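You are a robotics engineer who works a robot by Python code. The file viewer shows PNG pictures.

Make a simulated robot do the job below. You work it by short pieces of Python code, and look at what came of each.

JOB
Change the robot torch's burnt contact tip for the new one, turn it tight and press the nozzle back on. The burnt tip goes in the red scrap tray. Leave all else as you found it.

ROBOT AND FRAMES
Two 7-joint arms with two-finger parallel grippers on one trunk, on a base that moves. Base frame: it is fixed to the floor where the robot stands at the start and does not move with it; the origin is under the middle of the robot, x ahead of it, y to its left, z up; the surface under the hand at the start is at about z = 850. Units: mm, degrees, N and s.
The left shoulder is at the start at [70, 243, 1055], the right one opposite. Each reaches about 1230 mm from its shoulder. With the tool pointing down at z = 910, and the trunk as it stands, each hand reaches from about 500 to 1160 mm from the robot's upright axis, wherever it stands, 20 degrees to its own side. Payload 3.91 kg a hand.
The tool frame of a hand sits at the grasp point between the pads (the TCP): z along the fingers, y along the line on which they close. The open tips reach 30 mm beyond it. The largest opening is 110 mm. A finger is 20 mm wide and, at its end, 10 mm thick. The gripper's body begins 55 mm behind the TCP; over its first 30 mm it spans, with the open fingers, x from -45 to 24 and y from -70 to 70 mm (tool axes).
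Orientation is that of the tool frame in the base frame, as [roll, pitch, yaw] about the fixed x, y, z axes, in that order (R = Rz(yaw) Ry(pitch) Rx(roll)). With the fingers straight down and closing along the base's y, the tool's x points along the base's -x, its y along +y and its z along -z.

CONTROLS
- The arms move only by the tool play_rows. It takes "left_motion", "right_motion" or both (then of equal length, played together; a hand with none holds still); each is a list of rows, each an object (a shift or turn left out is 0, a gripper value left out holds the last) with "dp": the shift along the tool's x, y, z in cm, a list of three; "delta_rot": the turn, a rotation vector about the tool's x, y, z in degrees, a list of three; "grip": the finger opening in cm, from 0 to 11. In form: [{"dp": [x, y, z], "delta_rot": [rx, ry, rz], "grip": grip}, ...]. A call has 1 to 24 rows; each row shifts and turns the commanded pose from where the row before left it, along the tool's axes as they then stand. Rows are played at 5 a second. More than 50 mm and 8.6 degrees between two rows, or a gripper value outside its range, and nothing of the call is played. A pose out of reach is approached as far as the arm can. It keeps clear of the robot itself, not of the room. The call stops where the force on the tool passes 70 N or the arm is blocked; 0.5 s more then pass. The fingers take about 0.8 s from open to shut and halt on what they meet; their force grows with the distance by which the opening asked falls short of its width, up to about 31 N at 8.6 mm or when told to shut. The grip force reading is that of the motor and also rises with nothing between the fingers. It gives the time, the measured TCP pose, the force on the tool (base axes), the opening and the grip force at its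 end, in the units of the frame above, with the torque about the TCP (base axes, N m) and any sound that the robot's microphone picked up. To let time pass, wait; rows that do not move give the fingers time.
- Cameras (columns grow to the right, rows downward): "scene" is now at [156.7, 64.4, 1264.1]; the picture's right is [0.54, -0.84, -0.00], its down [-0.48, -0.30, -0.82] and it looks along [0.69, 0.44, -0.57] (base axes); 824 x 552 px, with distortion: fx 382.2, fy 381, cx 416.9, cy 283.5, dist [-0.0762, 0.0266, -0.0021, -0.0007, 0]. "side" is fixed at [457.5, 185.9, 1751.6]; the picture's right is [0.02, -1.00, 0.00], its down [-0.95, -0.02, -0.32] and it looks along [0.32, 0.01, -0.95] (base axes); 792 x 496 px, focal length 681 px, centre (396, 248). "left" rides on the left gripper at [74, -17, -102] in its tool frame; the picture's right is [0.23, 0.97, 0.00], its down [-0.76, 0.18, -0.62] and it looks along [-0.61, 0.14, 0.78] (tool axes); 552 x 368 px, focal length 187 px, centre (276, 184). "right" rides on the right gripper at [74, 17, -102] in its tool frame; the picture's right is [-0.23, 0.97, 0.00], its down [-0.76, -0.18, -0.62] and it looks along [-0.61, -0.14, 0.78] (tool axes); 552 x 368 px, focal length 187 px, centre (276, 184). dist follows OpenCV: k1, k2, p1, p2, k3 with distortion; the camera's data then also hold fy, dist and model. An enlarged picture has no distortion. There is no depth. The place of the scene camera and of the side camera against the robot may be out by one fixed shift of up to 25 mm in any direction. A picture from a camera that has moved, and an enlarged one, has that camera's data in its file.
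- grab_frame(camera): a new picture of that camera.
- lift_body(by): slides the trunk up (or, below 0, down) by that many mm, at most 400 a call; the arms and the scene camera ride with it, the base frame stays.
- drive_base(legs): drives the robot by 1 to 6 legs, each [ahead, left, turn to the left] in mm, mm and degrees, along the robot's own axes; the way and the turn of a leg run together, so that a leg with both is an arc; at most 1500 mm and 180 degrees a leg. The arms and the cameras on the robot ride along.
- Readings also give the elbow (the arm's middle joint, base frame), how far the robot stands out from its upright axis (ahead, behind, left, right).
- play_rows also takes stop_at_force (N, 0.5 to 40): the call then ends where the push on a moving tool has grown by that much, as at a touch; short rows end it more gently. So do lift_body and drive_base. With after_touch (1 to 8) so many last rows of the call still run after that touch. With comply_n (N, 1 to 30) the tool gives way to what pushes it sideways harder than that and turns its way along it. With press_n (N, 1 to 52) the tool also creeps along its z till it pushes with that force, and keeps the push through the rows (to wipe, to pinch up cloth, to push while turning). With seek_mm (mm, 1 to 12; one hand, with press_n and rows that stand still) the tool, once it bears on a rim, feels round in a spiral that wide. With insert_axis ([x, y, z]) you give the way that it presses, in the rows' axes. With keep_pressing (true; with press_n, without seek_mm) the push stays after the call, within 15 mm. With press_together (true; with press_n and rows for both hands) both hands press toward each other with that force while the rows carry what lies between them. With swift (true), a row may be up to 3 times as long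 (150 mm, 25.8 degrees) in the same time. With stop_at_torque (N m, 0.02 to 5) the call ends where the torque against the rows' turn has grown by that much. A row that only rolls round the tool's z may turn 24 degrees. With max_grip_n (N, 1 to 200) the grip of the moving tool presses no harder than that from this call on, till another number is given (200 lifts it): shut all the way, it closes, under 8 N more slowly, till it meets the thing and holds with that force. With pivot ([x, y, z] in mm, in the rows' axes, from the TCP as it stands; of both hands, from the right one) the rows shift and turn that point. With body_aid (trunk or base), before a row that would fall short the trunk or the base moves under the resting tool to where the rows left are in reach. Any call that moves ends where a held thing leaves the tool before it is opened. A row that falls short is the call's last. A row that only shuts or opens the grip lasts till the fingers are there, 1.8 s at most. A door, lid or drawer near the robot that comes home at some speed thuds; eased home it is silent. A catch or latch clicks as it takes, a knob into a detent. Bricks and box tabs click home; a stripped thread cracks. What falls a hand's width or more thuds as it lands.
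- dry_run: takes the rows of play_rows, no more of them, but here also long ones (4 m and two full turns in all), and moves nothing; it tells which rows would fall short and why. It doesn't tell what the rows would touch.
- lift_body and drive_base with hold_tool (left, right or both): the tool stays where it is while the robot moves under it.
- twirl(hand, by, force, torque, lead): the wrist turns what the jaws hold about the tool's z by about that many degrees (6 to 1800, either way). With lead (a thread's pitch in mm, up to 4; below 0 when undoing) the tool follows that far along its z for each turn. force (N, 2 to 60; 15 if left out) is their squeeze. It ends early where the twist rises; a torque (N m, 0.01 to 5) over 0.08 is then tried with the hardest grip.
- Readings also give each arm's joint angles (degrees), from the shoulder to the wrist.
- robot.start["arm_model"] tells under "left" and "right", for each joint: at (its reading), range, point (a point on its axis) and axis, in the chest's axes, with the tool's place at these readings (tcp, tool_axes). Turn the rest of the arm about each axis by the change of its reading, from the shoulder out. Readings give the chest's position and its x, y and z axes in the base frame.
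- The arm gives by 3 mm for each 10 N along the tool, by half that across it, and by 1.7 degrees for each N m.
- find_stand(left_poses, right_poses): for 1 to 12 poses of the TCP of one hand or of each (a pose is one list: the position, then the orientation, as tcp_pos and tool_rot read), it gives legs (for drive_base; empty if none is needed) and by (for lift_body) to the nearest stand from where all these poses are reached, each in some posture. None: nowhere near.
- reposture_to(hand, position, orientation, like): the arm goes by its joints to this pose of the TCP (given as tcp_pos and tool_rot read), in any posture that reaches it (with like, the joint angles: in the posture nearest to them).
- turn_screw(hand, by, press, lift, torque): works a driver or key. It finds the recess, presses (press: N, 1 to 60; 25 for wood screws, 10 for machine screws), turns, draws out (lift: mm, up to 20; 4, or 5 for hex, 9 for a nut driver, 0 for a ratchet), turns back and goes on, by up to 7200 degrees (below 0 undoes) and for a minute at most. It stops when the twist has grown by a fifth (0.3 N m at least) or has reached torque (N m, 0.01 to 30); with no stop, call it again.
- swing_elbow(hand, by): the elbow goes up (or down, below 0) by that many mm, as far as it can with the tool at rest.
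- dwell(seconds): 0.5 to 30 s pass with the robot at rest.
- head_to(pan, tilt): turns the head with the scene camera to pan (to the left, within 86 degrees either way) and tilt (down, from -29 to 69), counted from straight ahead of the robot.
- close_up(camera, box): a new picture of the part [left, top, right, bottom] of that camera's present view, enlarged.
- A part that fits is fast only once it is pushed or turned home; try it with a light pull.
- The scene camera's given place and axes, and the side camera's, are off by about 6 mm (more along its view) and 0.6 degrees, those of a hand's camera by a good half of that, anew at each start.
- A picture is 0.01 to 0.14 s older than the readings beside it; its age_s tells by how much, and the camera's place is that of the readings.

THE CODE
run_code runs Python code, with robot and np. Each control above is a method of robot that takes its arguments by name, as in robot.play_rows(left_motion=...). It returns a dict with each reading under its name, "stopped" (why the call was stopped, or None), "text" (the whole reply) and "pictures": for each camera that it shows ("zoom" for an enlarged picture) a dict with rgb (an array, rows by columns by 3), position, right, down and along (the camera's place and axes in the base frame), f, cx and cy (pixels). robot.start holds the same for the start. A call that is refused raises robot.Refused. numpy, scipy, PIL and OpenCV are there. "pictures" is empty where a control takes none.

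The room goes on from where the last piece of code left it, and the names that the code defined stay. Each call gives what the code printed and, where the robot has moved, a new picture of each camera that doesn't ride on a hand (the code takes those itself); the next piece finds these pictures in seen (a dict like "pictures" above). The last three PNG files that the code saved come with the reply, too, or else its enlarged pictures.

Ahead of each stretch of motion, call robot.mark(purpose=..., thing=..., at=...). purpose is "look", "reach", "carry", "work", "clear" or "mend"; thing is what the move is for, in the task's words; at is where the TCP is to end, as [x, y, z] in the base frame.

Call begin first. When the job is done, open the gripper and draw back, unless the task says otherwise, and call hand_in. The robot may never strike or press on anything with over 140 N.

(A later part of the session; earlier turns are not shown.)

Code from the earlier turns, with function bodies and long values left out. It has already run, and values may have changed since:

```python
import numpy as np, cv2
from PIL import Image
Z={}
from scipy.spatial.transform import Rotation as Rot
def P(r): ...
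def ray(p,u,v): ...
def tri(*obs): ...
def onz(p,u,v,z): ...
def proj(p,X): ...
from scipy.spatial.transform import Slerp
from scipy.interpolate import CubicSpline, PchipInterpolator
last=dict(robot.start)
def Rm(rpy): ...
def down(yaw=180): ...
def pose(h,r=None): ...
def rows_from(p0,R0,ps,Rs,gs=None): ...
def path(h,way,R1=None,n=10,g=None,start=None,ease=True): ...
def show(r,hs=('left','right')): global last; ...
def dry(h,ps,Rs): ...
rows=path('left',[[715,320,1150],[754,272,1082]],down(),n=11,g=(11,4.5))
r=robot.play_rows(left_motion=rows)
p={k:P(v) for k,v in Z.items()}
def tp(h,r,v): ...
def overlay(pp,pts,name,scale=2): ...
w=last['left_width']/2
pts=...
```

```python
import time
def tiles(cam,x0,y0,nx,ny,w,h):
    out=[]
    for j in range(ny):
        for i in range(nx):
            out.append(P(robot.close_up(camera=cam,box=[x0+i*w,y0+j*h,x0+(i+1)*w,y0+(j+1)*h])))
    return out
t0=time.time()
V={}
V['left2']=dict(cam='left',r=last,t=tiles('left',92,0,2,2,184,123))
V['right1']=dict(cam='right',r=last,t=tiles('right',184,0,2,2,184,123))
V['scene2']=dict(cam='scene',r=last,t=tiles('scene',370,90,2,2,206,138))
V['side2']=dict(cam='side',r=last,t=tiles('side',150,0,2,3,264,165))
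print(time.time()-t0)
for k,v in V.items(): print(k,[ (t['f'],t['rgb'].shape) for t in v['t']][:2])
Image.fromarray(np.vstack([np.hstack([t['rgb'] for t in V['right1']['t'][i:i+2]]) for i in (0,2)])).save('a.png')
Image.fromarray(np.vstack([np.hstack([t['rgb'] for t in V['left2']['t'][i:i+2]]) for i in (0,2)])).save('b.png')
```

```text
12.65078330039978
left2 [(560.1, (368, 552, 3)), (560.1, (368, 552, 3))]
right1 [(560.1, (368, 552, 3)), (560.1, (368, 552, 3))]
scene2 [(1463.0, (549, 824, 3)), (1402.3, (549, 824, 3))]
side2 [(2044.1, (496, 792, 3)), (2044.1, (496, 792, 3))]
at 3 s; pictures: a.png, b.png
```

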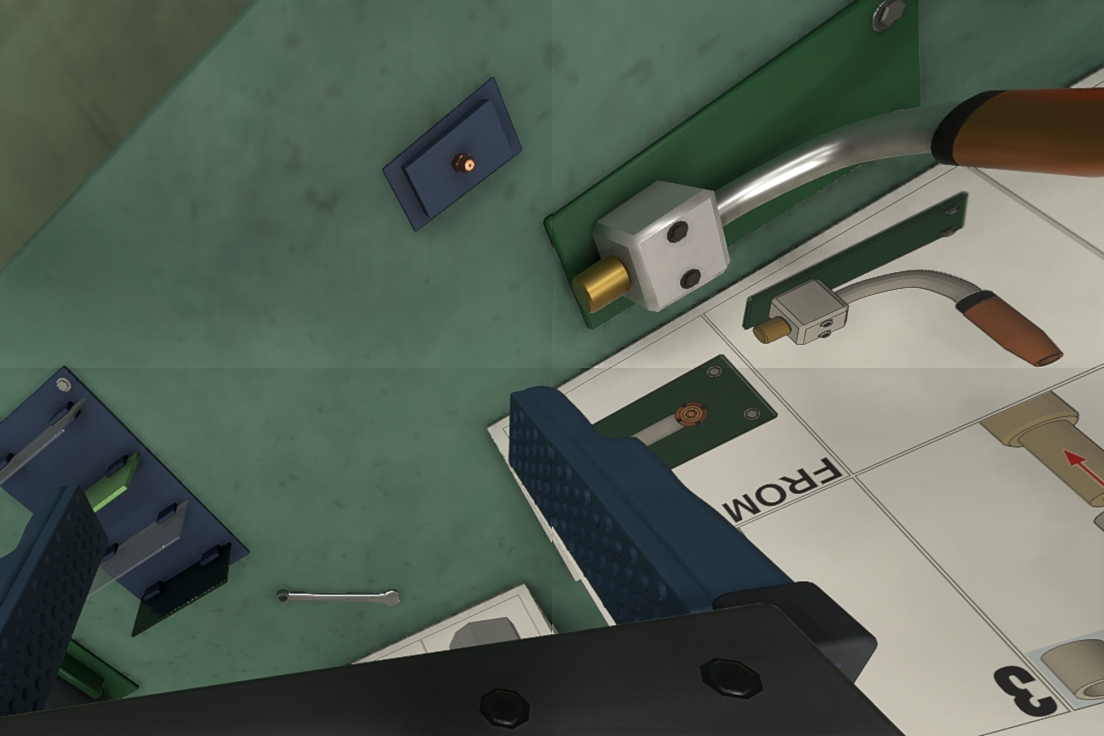

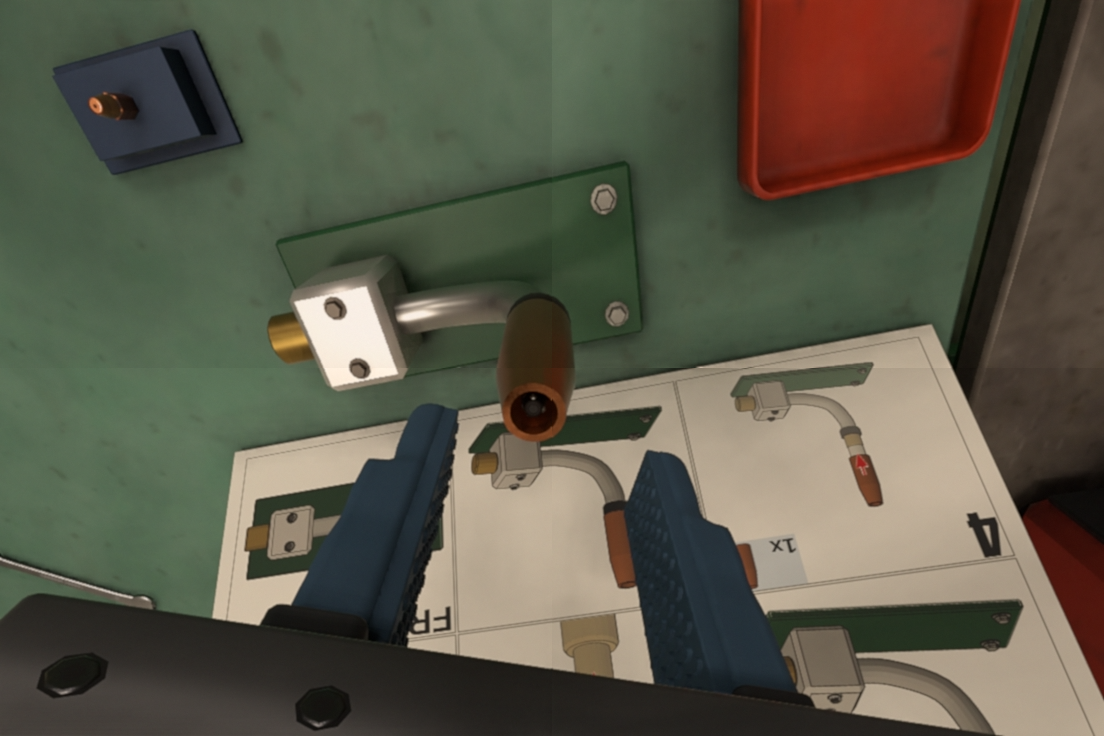

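```python
def mos(ts,nx): return np.vstack([np.hstack([t['rgb'] for t in ts[i:i+nx]]) for i in range(0,len(ts),nx)])
Image.fromarray(mos(V['scene2']['t'],2)).save('a.png')
Image.fromarray(mos(V['side2']['t'],2)).save('b.png')
```

```text
at 3 s; pictures: a.png, b.png
```

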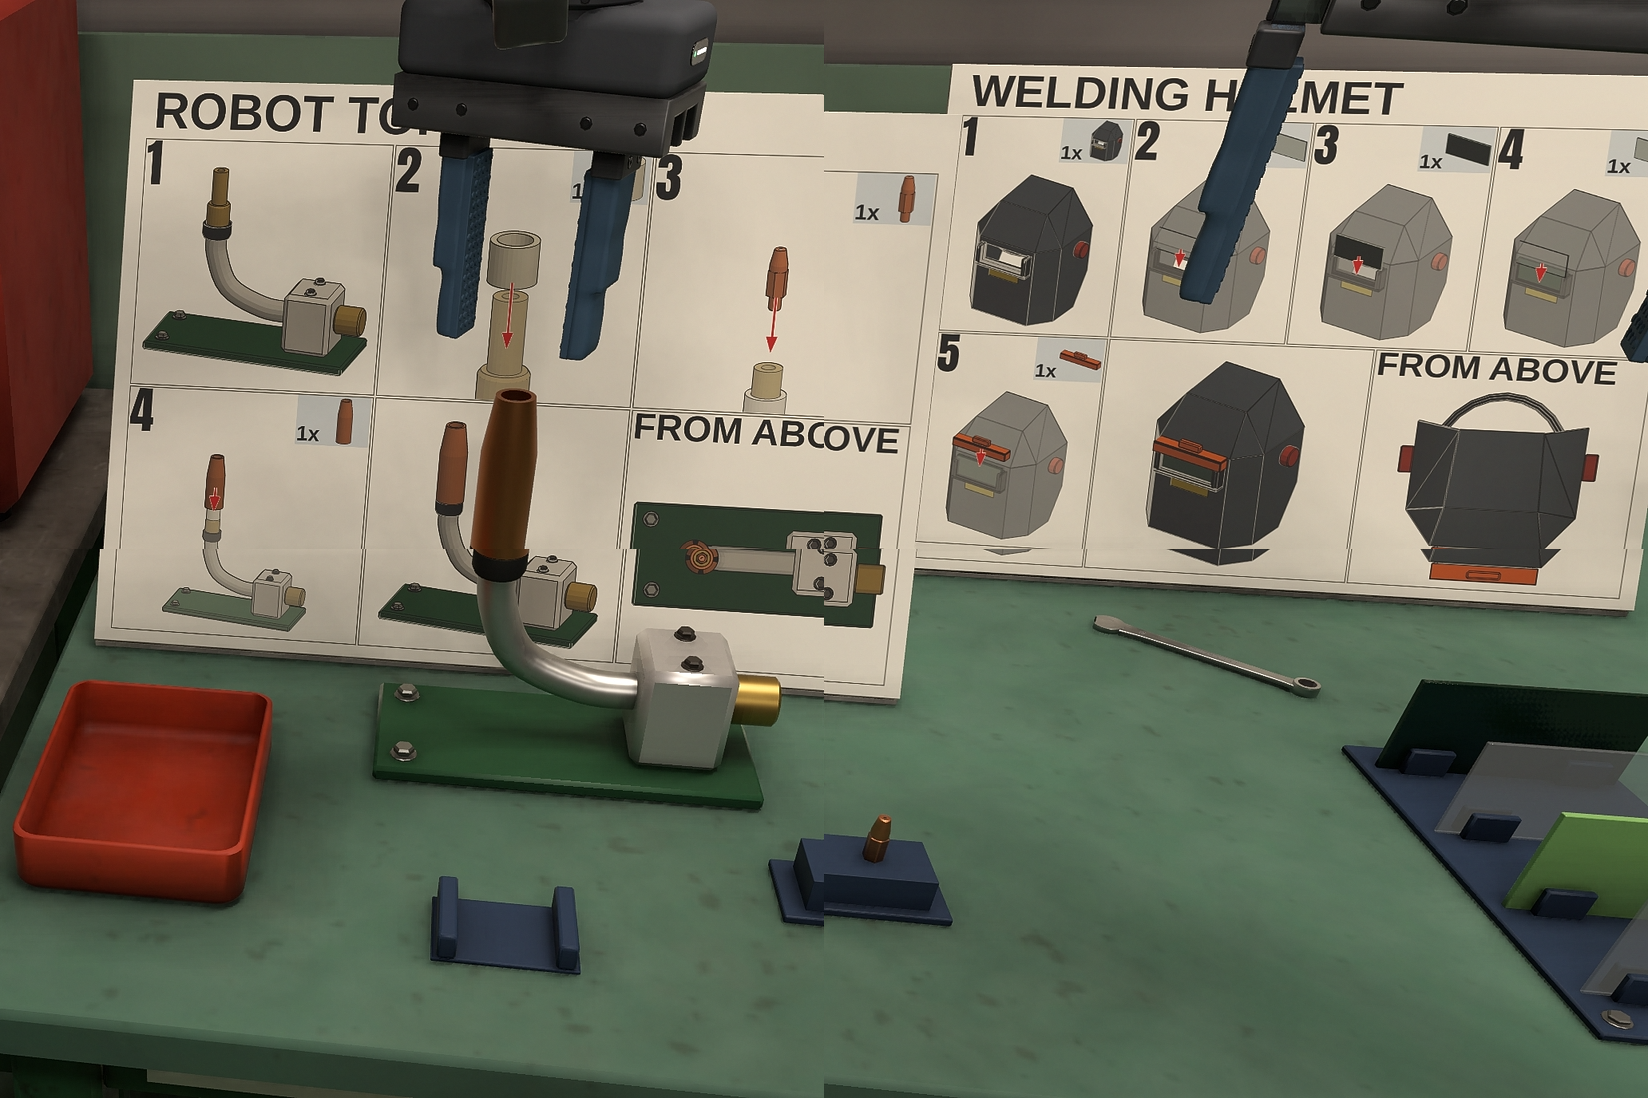

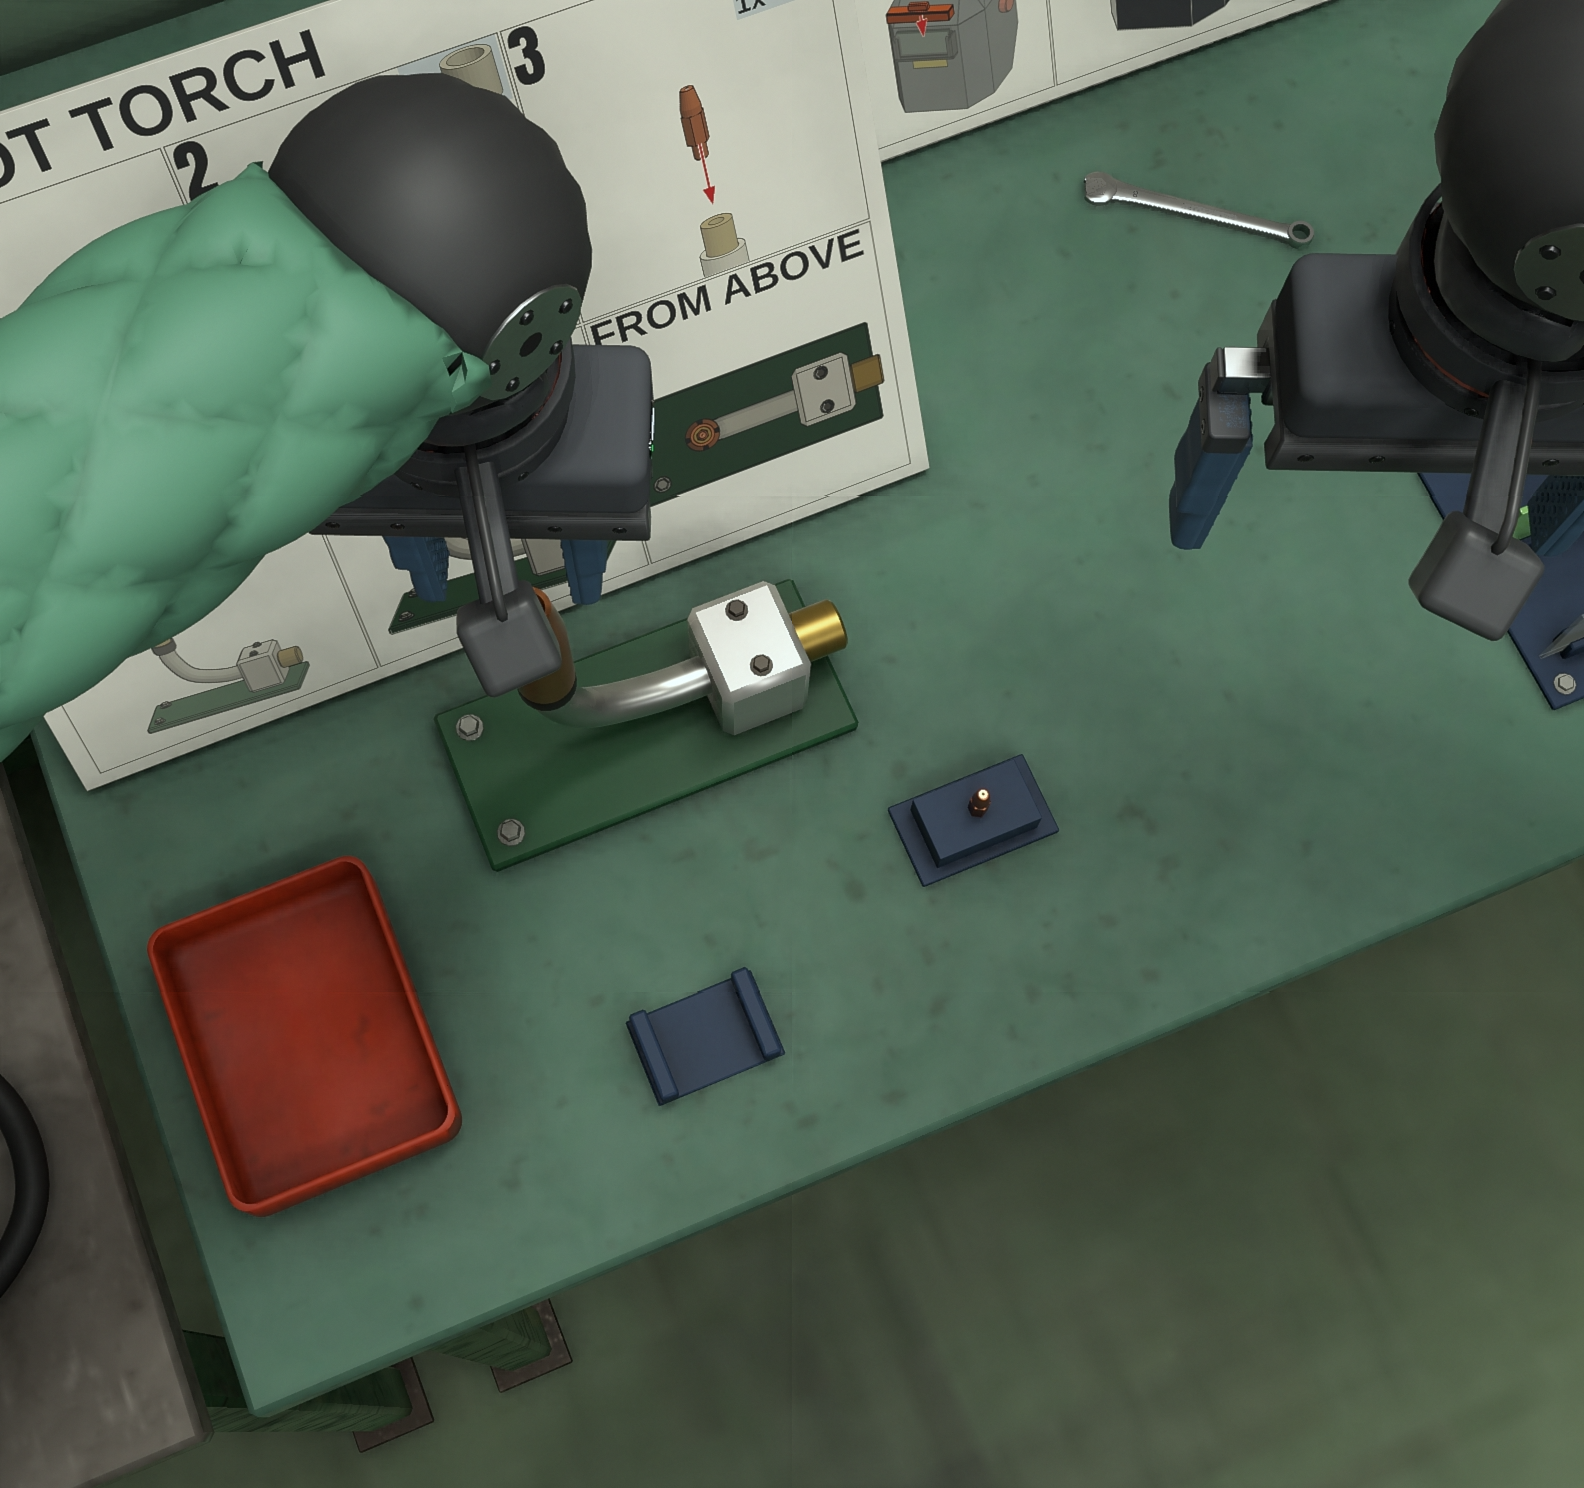

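```python
from scipy.optimize import least_squares
OBS=[]  # (name, cam, pic, u, v, reading, sigma)
R0=dict(robot.start); R2=last
def addm(view,d,s=1.2):
    v=V[view]; h,w=v['t'][0]['rgb'].shape[:2]
    for n,(u,vv) in d.items():
        i=int(u//w);j=int(vv//h); OBS.append((n,v['cam'],v['t'][j*2+i],u-i*w,vv-j*h,v['r'],s))
def addp(cam,pic,r,d,s=1.2,k=1):
    for n,(u,v) in d.items(): OBS.append((n,cam,pic,u/k,v/k,r,s))
addm('scene2',dict(T=(884,818),N=(516,396),B1=(403,747),B2=(407,689),K1=(693,661),K2=(685,630.5),CBR=(900,697),CBL=(95,639),CX=(632,408),FBL=(111,627),FBR=(885,684),SP=(1306,684),HB=(1618,1017),
   left_b1=(413,104),left_b2=(461,109),left_b3=(586,123),left_b4=(640,129),right_b2=(1457,6)))
addm('side2',dict(T=(983.5,795),B1=(511,830),B2=(469,725),K1=(762,662),K2=(737,607),CBR=(929,468),CBL=(87,790),CX=(583,323),FBL=(101,773),FBR=(910,464),SP=(1301,232),HB=(1565,683),
   left_b1=(333,524),left_b2=(398,525),left_b3=(556,529),left_b4=(619,529),right_b1=(1305,458),right_b2=(1377,459),right_b3=(1551,462)))
addm('left2',dict(T=(96,104.5),N=(534,412),B1=(604,200),B2=(617,315),K1=(335,309),K2=(360,370),CBR=(235,452),CBL=(932,324),CX=(456,633),FBL=(919,337),FBR=(246,459)))
addm('left2',dict(left_b4=(72,675),left_b3=(322,708)),4)
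addm('right1',dict(T=(469.5,165),B1=(892,12),K1=(679,231),K2=(691,279),CBR=(487,428),CX=(854,475),FBR=(504,427),SP=(282,597),HB=(63,385)))
addm('right1',dict(right_b1=(731,678),right_b2=(504,708)),4)
addp('left',p['l_tip'],R0,dict(T=(70.5,283.5),B1=(490,329)))
addp('right',p['r_tip'],R0,dict(T=(303,238.5)))
addp('scene',p['sc_tip'],R0,dict(T=(424.5,218.5)));addp('side',p['sd_tip'],R0,dict(T=(406.3,204)))
addp('scene',p['sc_noz'],R0,dict(N=(369.5,88.5),K2=(613,439)));addp('side',p['sd_noz'],R0,dict(N=(336,163.5),B2=(219,397),K2=(752,162)))
addp('scene',p['s1'],R2,dict(left_fpn=(445,447),left_fpf=(475,428),left_fmn=(623,482)),1.5,1.5)
addp('left',p['l1'],R2,dict(left_fmn=(365,342),left_fpn=(742,422),left_fpf=(703,527)),2,2)
addm('right1',dict(right_fpn=(511,394),right_fpf=(510,463)),2)
CAMS=['scene','side','left','right']
def corr(pic,c):
    B=np.array([pic['right'],pic['down'],pic['along']],float).T
    U,_,Vt=np.linalg.svd(B);B=U@Vt
    B2=B@Rot.from_rotvec(np.radians(c[3:])).as_matrix()
    q=dict(pic);q['position']=np.array(pic['position'])+B@c[:3];q['right'],q['down'],q['along']=B2.T
    return q
def handpt(n,g,r):
    h,k=n.split('_');w=r[h+'_width']/2
    bx,bz,y1,y2,a,dl,zt=g
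    v={'b1':[bx,y1,bz],'b2':[bx,y2,bz],'b3':[bx,-y2,bz],'b4':[bx,-y1,bz],'fpn':[a,w+dl,zt],'fpf':[-a,w+dl,zt],'fmn':[a,-w-dl,zt],'fmf':[-a,-w-dl,zt]}[k]
    return tp(h,r,v)
def solve(verbose=True):
    global CAL,PT,G
    names=sorted({o[0] for o in OBS if '_' not in o[0]})
    X0=[tri(*[(o[2],o[3],o[4]) for o in OBS if o[0]==n])[0] for n in names]
    x0=np.r_[np.zeros(24),[24,-62,55,30,9,0,30],np.ravel(X0)]
    def res(x,raw=False):
        c={k:x[6*i:6*i+6] for i,k in enumerate(CAMS)};g=x[24:31];X=dict(zip(names,x[31:].reshape(-1,3)))
        e=[]
        for n,cam,pic,u,v,r,s in OBS:
            Y=handpt(n,g,r) if '_' in n else X[n]
            e.append((proj(corr(pic,c[cam]),Y)-[u,v])/(1 if raw else s))
        if raw: return np.array(e)
        pr=[c[k]/np.array([8,8,10,.5,.5,.5] if k in('scene','side') else [2.5,2.5,3,.3,.3,.3]) for k in CAMS]
        return np.r_[np.ravel(e),np.ravel(pr),(g[6]-30)/1.0,(g[4]-10)/2]
    so=least_squares(res,x0,loss='soft_l1',f_scale=1.5);x=so.x
    CAL={k:x[6*i:6*i+6] for i,k in enumerate(CAMS)};G=x[24:31];PT=dict(zip(names,x[31:].reshape(-1,3)))
    cov=np.linalg.inv(so.jac.T@so.jac);sdv=np.sqrt(np.diag(cov))
    for k in CAMS: print(k,CAL[k].round(2))
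    print('G',G.round(1))
    for i,n in enumerate(names): print(n,PT[n].round(1),sdv[31+3*i:34+3*i].round(1))
    e=res(x,True);print('rms',np.sqrt((e**2).mean()))
    if verbose:
        for o,ee in zip(OBS,e):
            if np.abs(ee).max()>2*o[6]: print('  big',o[0],o[1],ee.round(1))
solve()
```

```text
scene [ 4.93  2.07 -5.23 -0.04 -0.26 -0.01]
side [ 2.78  0.23  6.95 -0.12 -0.09 -0.47]
left [-0.73  0.41  7.22  0.3   0.    0.08]
right [-3.97 -0.54  1.38  0.12 -0.13 -0.09]
G [ 23.2 -65.1  45.9  25.3   9.1   1.   29.4]
B1 [712.  290.4 862.2] [0.8 0.5 1.3]
B2 [761.2 312.5 861.6] [0.9 0.5 1.5]
CBL [728.  485.3 854.8] [0.9 0.9 1.5]
CBR [898.5 100.9 856. ] [1.2 0.6 1.7]
CX [903.2 259.2 976. ] [1.  0.5 1.4]
FBL [734.5 478.2 861.1] [0.9 0.9 1.5]
FBR [897.2 110.5 862.4] [1.1 0.6 1.7]
HB [ 796.1 -193.1  856.7] [1.2 1.  1.8]
K1 [775.5 179.8 912.9] [0.8 0.4 1.3]
K2 [801.1 191.3 913.2] [0.8 0.4 1.3]
N [ 751.1  268.7 1029.5] [0.6 0.3 1.1]
SP [1034.6  -86.2  854.3] [1.9 1.  2.4]
T [724.7  81.7 892.5] [0.8 0.3 1.2]
rms 0.8927333702519816
  big left_fpf left [-2.   6.6]
at 3 s; pictures: none, as the robot has not moved
```

```python
AX=np.array([751.1,268.7])
robot.mark(purpose='reach',thing='nozzle',at=[751.1,268.7,997])
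rows=path('left',[[*AX,1058],[*AX,997]],down(),n=6)
rows+=[{'grip':0},{},{}]
r=robot.play_rows(left_motion=rows); show(r,['left']); print(r['text'])
Z['l3']=robot.close_up(camera='left',box=[184,120,368,243])
Z['s3']=robot.close_up(camera='scene',box=[430,160,568,252])
```

```text
stopped: None clock 6.1
left [752.7, 269.4, 999.1] [179.9, 0.2, -179.9] F [-0.9, 7.4, 0.8] T [0.15, 0.05, 0.06] w 24.2 gf 31.0 q [-45.5, 136.8, 45.9, 106.2, 117.1, -72.9, 46.9]
clock: 6.1
left_tcp_pos: [752.7, 269.4, 999.1]
left_tool_rot: [179.9, 0.2, -179.9]
left_contact_force: [-0.9, 7.4, 0.8]
left_mean force: [-1.0, 7.18, 0.86]
left_torque: [0.15, 0.05, 0.06]
left_width: 24.2
left_gripper_force: 31.0
left_joint angles: [-45.5, 136.8, 45.9, 106.2, 117.1, -72.9, 46.9]
left_elbow: [382.2, 592.8, 1328.4]
right_tcp_pos: [754.1, -21.7, 1142.7]
right_tool_rot: [-179.8, -0.1, 180.0]
right_contact_force: [-0.5, -0.1, 0.7]
right_mean force: [0.02, 0.29, 0.19]
right_torque: [-0.03, -0.03, 0.01]
right_width: 110.1
right_gripper_force: 0.0
right_joint angles: [95.7, 25.0, -66.2, 94.5, -82.6, 115.4, -107.8]
right_elbow: [570.8, -440.9, 1120.3]
left joints allow a turn about the tool's z of: [220.0, -130.0]
trunk travel left (down, up): [-500.0, 440.0]
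robot x, y, heading: [2.3, 0.3, 0.1]
stands out: [815.0, 270.0, 696.0, 530.0]
chest position: [9.9, 4.0, 1053.6]
chest axes: [[1.0, 0.0001, -0.01], [-0.0001, 1.0, -0.0024], [0.01, 0.0024, 0.9999]]
head pan, tilt: [32.4, 34.4]
at 6 s; pictures: scene, side, 044_zoom.png, 045_zoom.png
```

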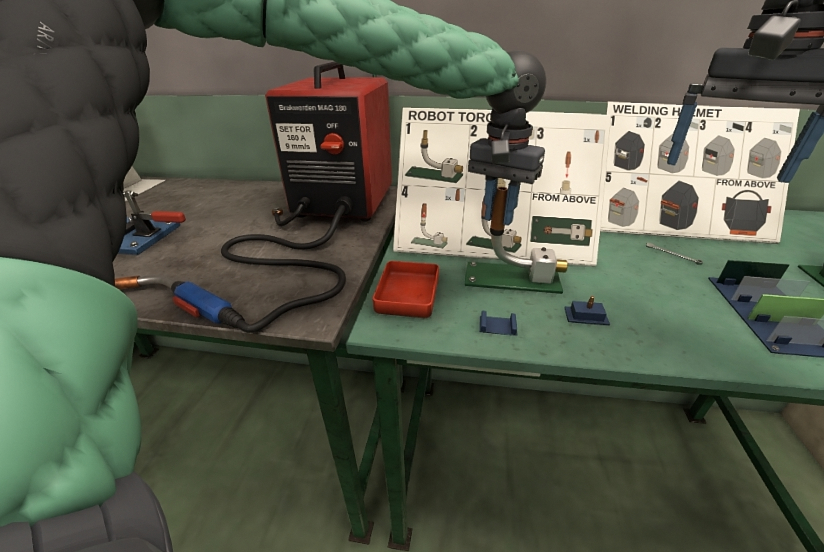

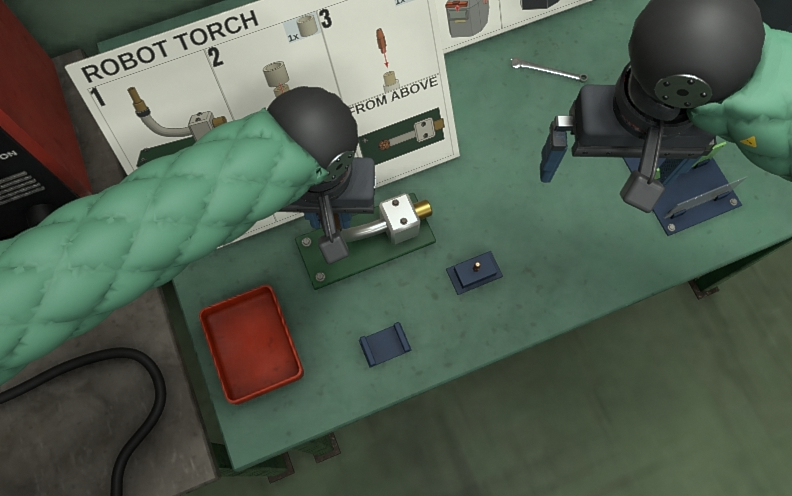

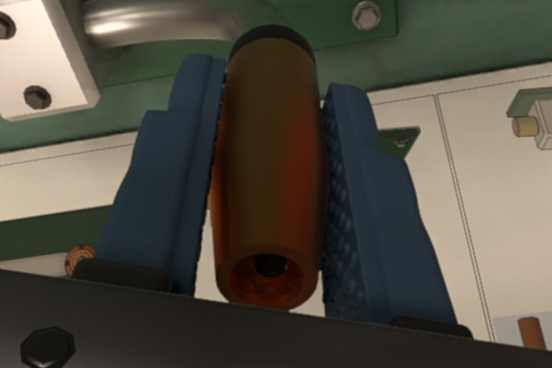

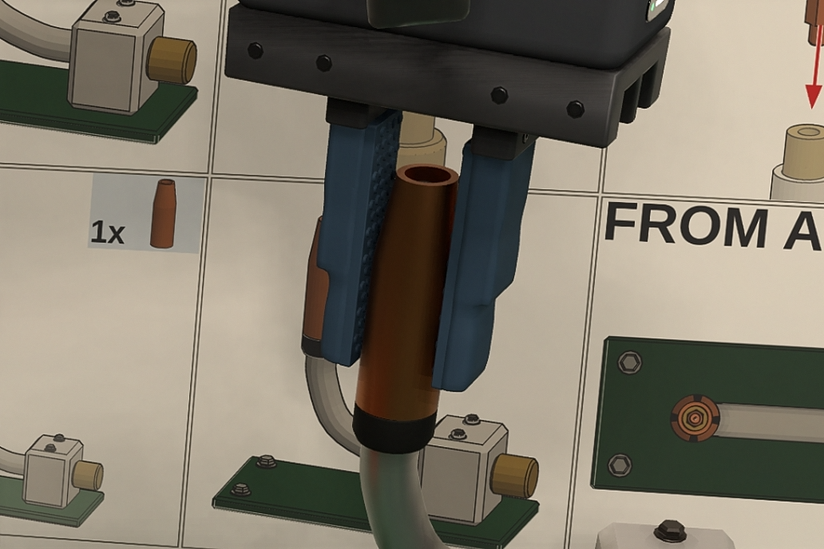

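```python
RG=last; Ngrip=pose('left')
robot.mark(purpose='work',thing='nozzle',at=[752.7,269.6,1014])
q,R=pose('left')
ps=[q+[0,1.0,z] for z in (2,5,8,11,15)]
r=robot.play_rows(left_motion=rows_from(q,R,ps,[R]*len(ps))); show(r,['left']); print([l for l in r['text'].split('\n') if 'sound' in l or 'hear' in l])
Z['s4']=robot.close_up(camera='scene',box=[430,160,568,252])
```

```text
stopped: None clock 7.4
left [751.6, 269.4, 1014.3] [179.9, 0.8, -179.9] F [3.6, 3.9, -0.8] T [0.18, -0.17, 0.03] w 24.1 gf 31.4 q [-44.4, 136.6, 46.2, 106.1, 117.5, -73.5, 46.6]
['heard: pop']
at 7 s; pictures: scene, side, 048_zoom.png
```

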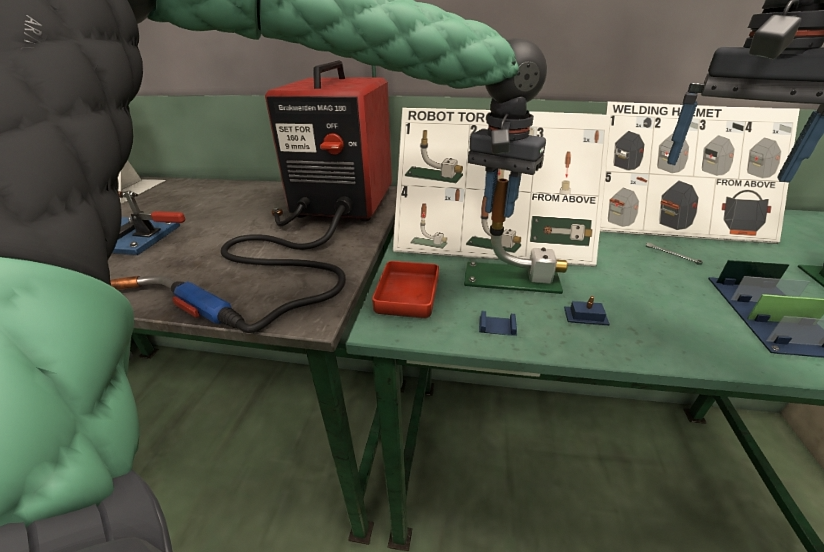

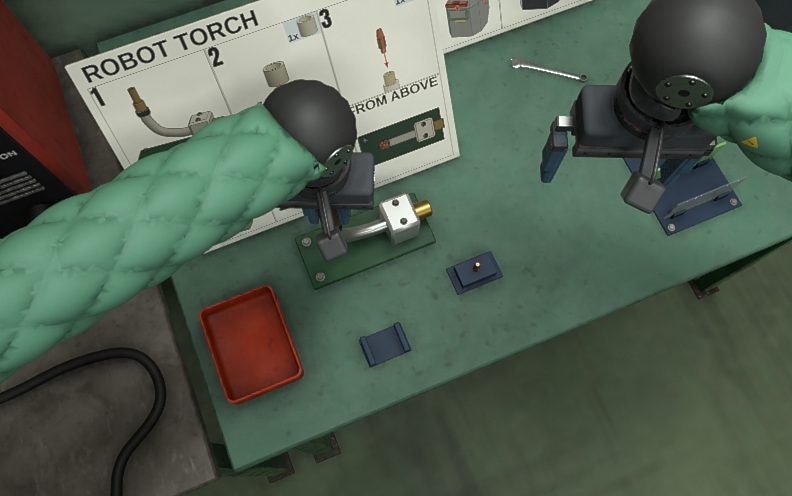

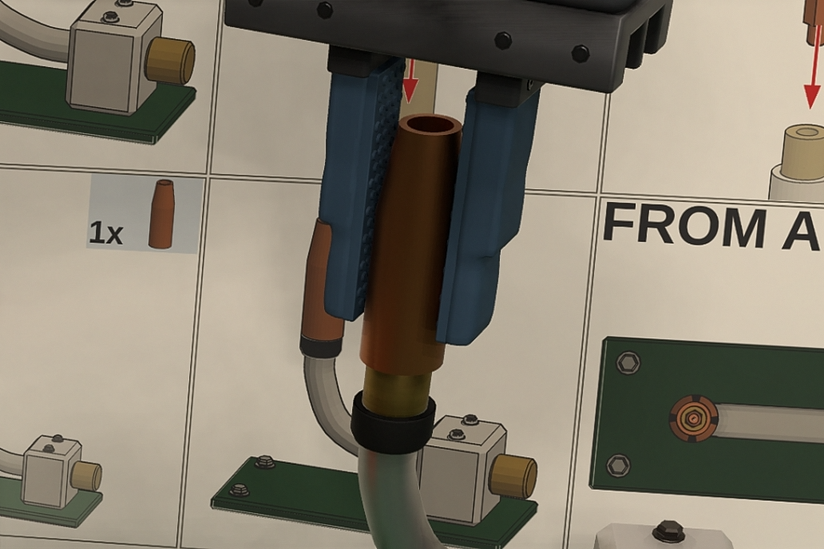

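```python
robot.mark(purpose='work',thing='nozzle',at=[752.3,269.8,1098])
q,R=pose('left')
ps=[q+[0.7,0.5,z] for z in (6,16,30,46,62,76,84)]
r=robot.play_rows(left_motion=rows_from(q,R,ps,[R]*len(ps))); show(r,['left']); print([l for l in r['text'].split('\n') if 'hear' in l])
R5=r
Z['s5']=robot.close_up(camera='scene',box=[430,160,568,252])
Z['l5']=robot.close_up(camera='left',box=[184,70,368,193])
Z['r5']=robot.close_up(camera='right',box=[460,10,552,71])
```

```text
stopped: None clock 9.4
left [752.1, 268.6, 1098.1] [-179.8, 0.3, -179.8] F [0.6, 0.3, -0.6] T [-0.02, 0.0, -0.01] w 24.1 gf 30.5 q [-40.6, 137.3, 48.8, 102.1, 122.4, -80.3, 43.9]
[]
at 9 s; pictures: scene, side, 051_zoom.png, 052_zoom.png, 053_zoom.png
```

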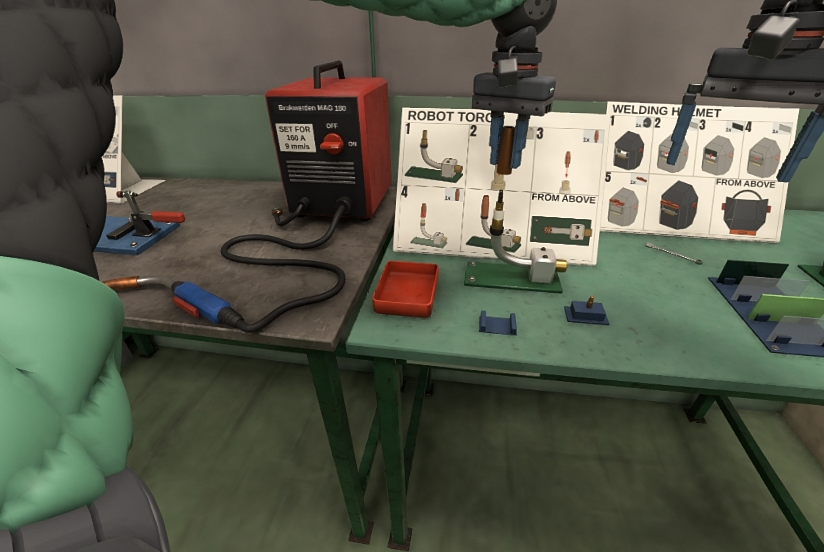

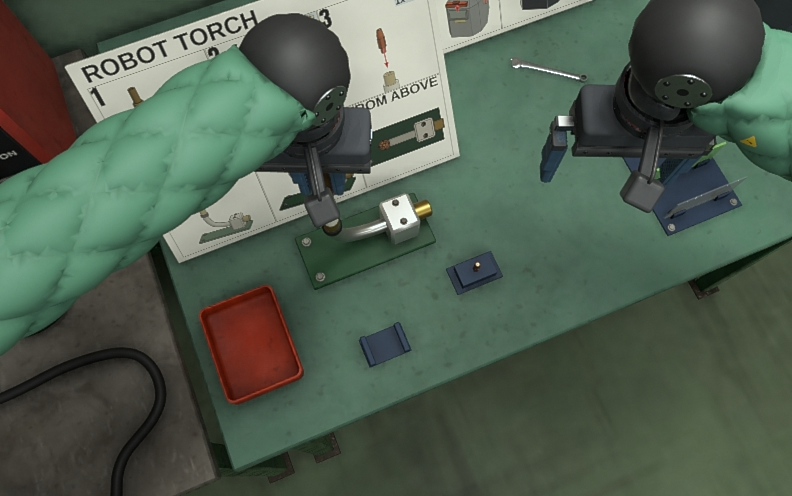

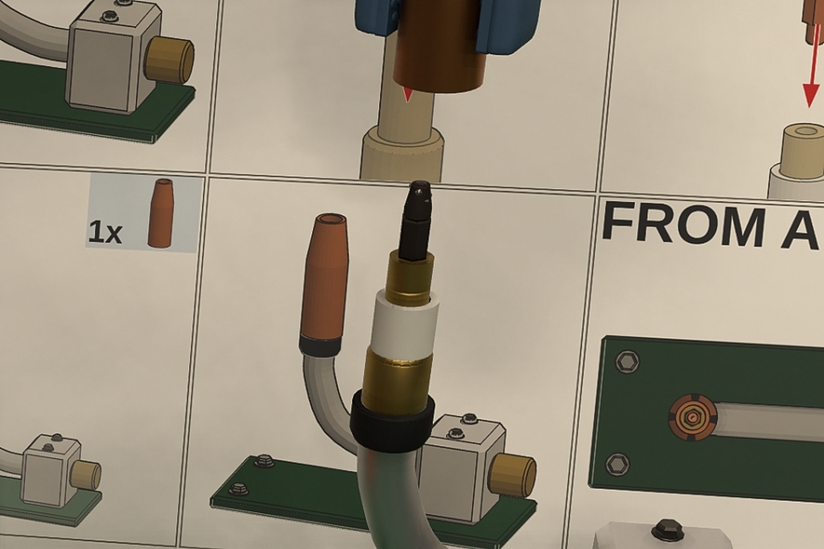

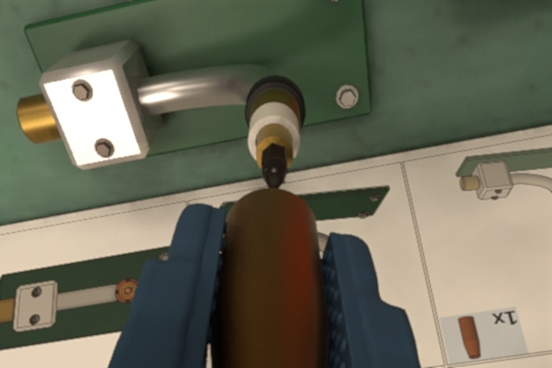

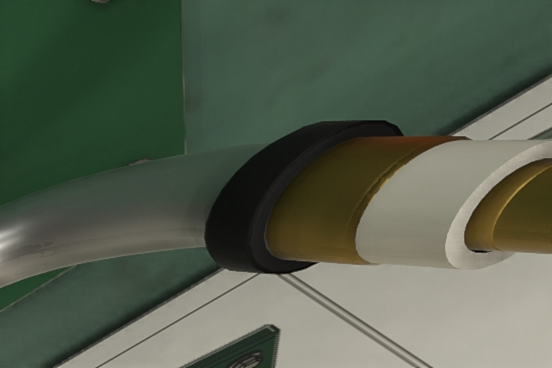

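```python
Z['l5b']=robot.close_up(camera='left',box=[230,95,322,156])
p={k:P(v) for k,v in Z.items()}
def crop(pp,box,k,gain=1,gam=1):
    im=pp['rgb'][box[1]:box[3],box[0]:box[2]].astype(float)/255
    im=np.clip((im*gain)**gam,0,1)
    return cv2.resize((im*255).astype(np.uint8),None,fx=k,fy=k,interpolation=cv2.INTER_CUBIC)
Image.fromarray(crop(p['s5'],(360,170,470,320),6,1.3,0.55)).save('a.png')
Image.fromarray(crop(p['l5b'],(200,60,340,230),5,1.3,0.55)).save('b.png')
Image.fromarray(np.hstack([crop(p['sc_tip'],(370,200,460,300),6,1.3,0.7),crop(p['sd_tip'],(355,175,445,275),6,1.3,0.7),crop(p['r_tip'],(245,185,335,285),6,1.3,0.7)])).save('c.png')
c5=corr(p['s5'],CAL['scene'])
for z in range(1030,945,-5): print(z,proj(c5,[751.3,269,z]).round(1))
c6=corr(p['sc_tip'],CAL['scene'])
for z in range(895,865,-5): print(z,proj(c6,[724.7,81.7,z]).round(1))
```

```text
1030 [421.3 171.5]
1025 [419.2 188.2]
1020 [417.1 204.8]
1015 [415.1 221.3]
1010 [413.  237.5]
1005 [411.  253.7]
1000 [409.  269.7]
995 [407.  285.5]
990 [405.  301.3]
985 [403.1 316.9]
980 [401.1 332.3]
975 [399.2 347.6]
970 [397.3 362.8]
965 [395.4 377.9]
960 [393.5 392.8]
955 [391.7 407.6]
950 [389.8 422.3]
895 [426.1 211.5]
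890 [421.5 225.5]
885 [417.  239.4]
880 [412.4 253.2]
875 [407.9 266.8]
870 [403.5 280.4]
at 9 s; pictures: a.png, b.png, c.png
```

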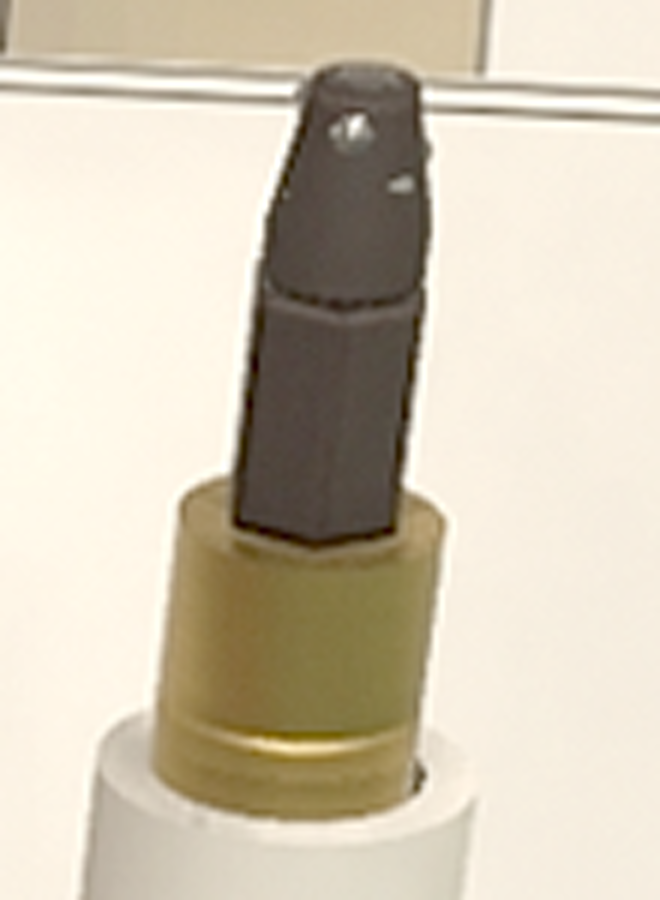

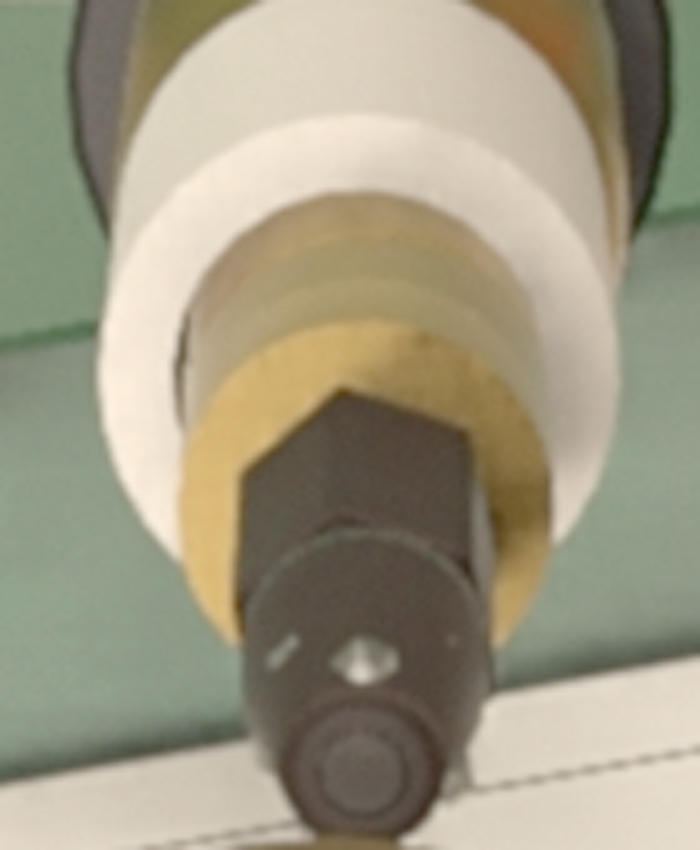

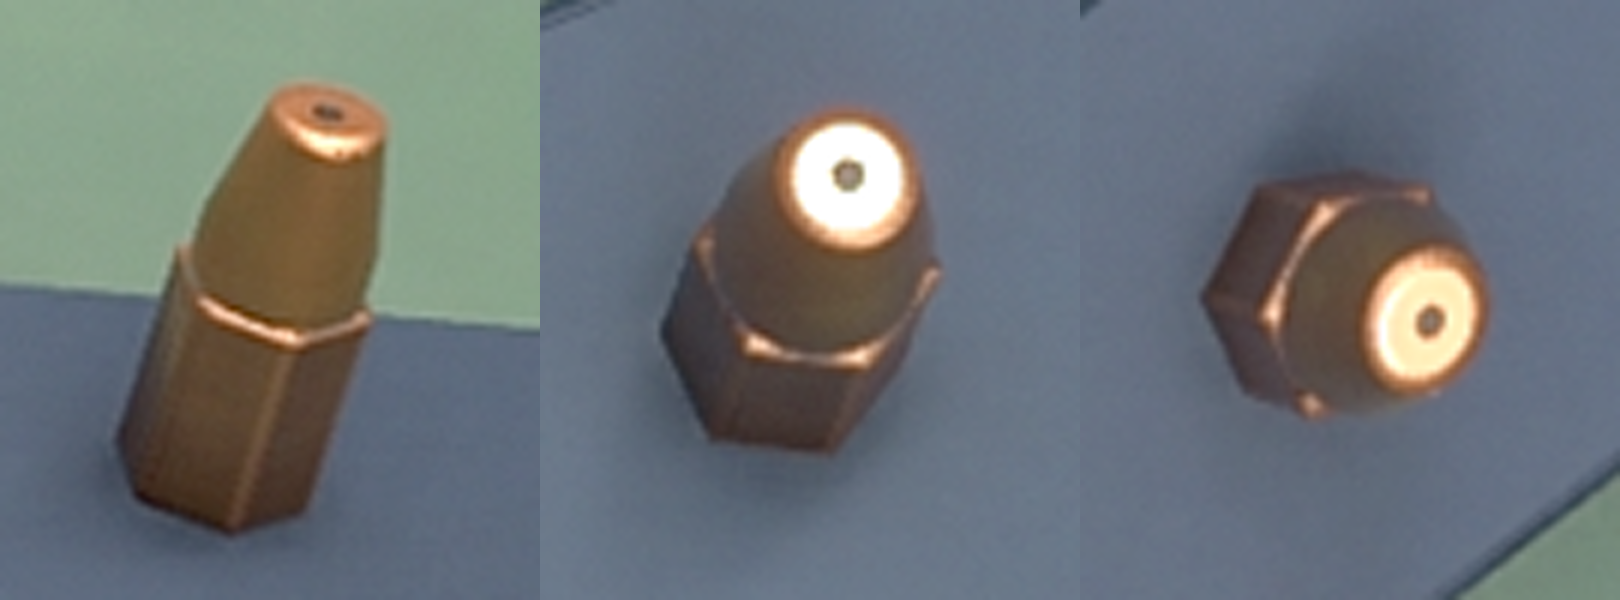

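```python
cl=corr(p['l5b'],CAL['left'])
cs=[onz(cl,200+u/5,60+v/5,1004.1) for u,v in[(243,470),(345,390),(472,432)]]
ctr=cs[0]+cs[2]-cs[1]
print(cs,ctr,[np.degrees(np.arctan2(*(c-ctr)[[1,0]])).round(1) for c in cs])
print('burnt top',tri((cl,200+362/5,60+770/5),(c5,360+362/6,170+76/6)),'holder top',tri((cl,200+366/5,60+520/5),(c5,360+312/6,170+519/6)))
robot.mark(purpose='carry',thing='nozzle',at=[630,570,1130])
rows=path('left',[[700,400,1122],[630,570,1130]],down(),n=11)
r=robot.play_rows(left_motion=rows); show(r)
R6=r
Z['sd6']=robot.close_up(camera='side',box=[270,175,402,258])
```

```text
[array([ 752.2,  263.1, 1004.1]), array([ 748.8,  265.9, 1004.1]), array([ 749.2,  270.4, 1004.1])] [ 752.6  267.6 1004.1] [np.float64(-95.1), np.float64(-155.9), np.float64(140.5)]
burnt top (array([ 752.2,  268.2, 1026.5]), [0.9, 0.9]) holder top (array([ 752.8,  268.3, 1003.7]), [0.8, 0.8])
stopped: None clock 12.2
left [631.8, 570.7, 1130.7] [179.9, 0.1, -179.9] F [1.1, -0.4, -0.7] T [-0.04, 0.01, -0.01] w 24.1 gf 31.5 q [-22.3, 107.9, 40.0, 104.8, 110.1, -100.9, 26.2]
right [754.0, -21.9, 1140.6] [-179.8, -0.1, 180.0] F [-0.1, 0.0, -0.3] T [0.02, 0.0, 0.06] w 110.1 gf 0.0 q [95.6, 25.1, -66.2, 94.4, -82.7, 115.3, -108.0]
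at 12 s; pictures: scene, side, 057_zoom.png
```

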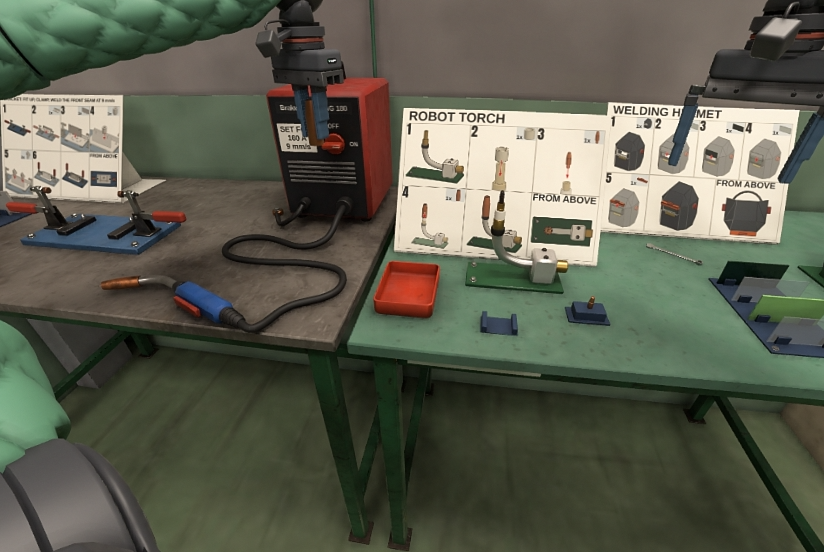

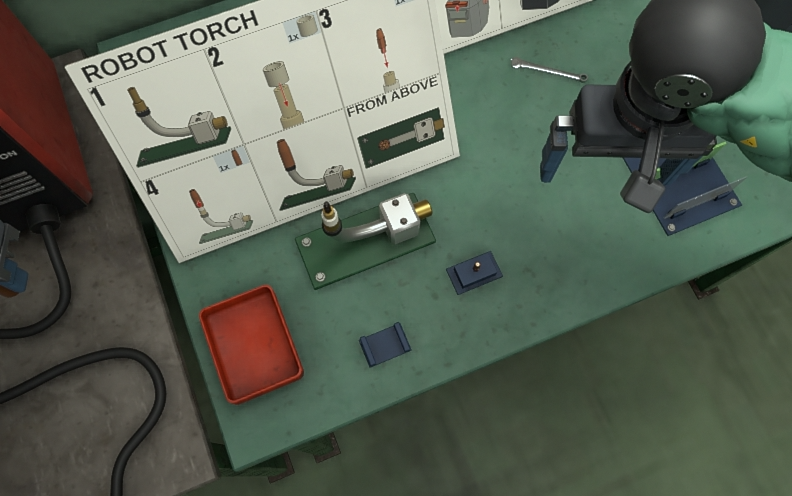

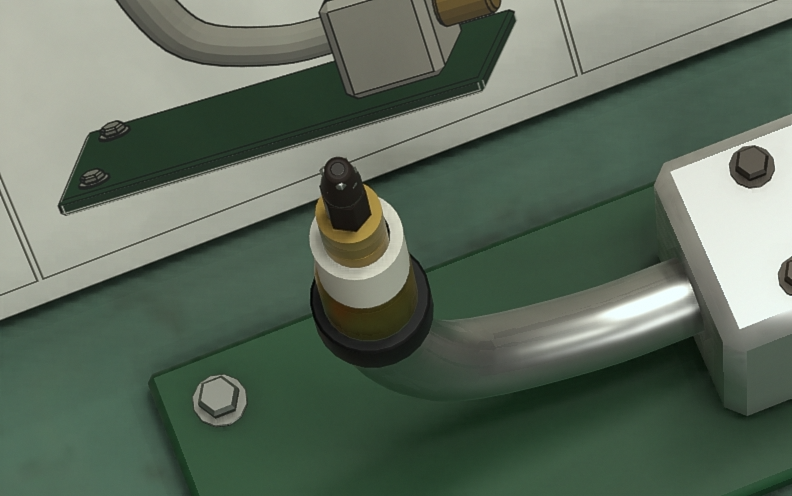

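```python
AX=np.array([751.8,268.7])
robot.mark(purpose='reach',thing='burnt contact tip',at=[751.8,268.7,1036])
rows=path('right',[[752,190,1108],[*AX,1068]],down(143),n=11,g=(11,2.0))
r=robot.play_rows(right_motion=rows); show(r,['right'])
R7=r
Z['r7']=robot.close_up(camera='right',box=[230,115,322,176])
Z['r7w']=robot.close_up(camera='right',box=[138,40,414,224])
Z['s7']=robot.close_up(camera='scene',box=[430,140,568,232])
```

```text
stopped: None clock 15.4
right [750.2, 269.4, 1069.6] [179.9, 0.0, 143.0] F [0.0, 0.6, 0.7] T [0.01, 0.0, -0.02] w 19.7 gf 0.0 q [106.4, 0.7, -88.3, 76.3, -74.9, 95.0, -66.6]
at 15 s; pictures: scene, side, 060_zoom.png, 061_zoom.png, 062_zoom.png
```

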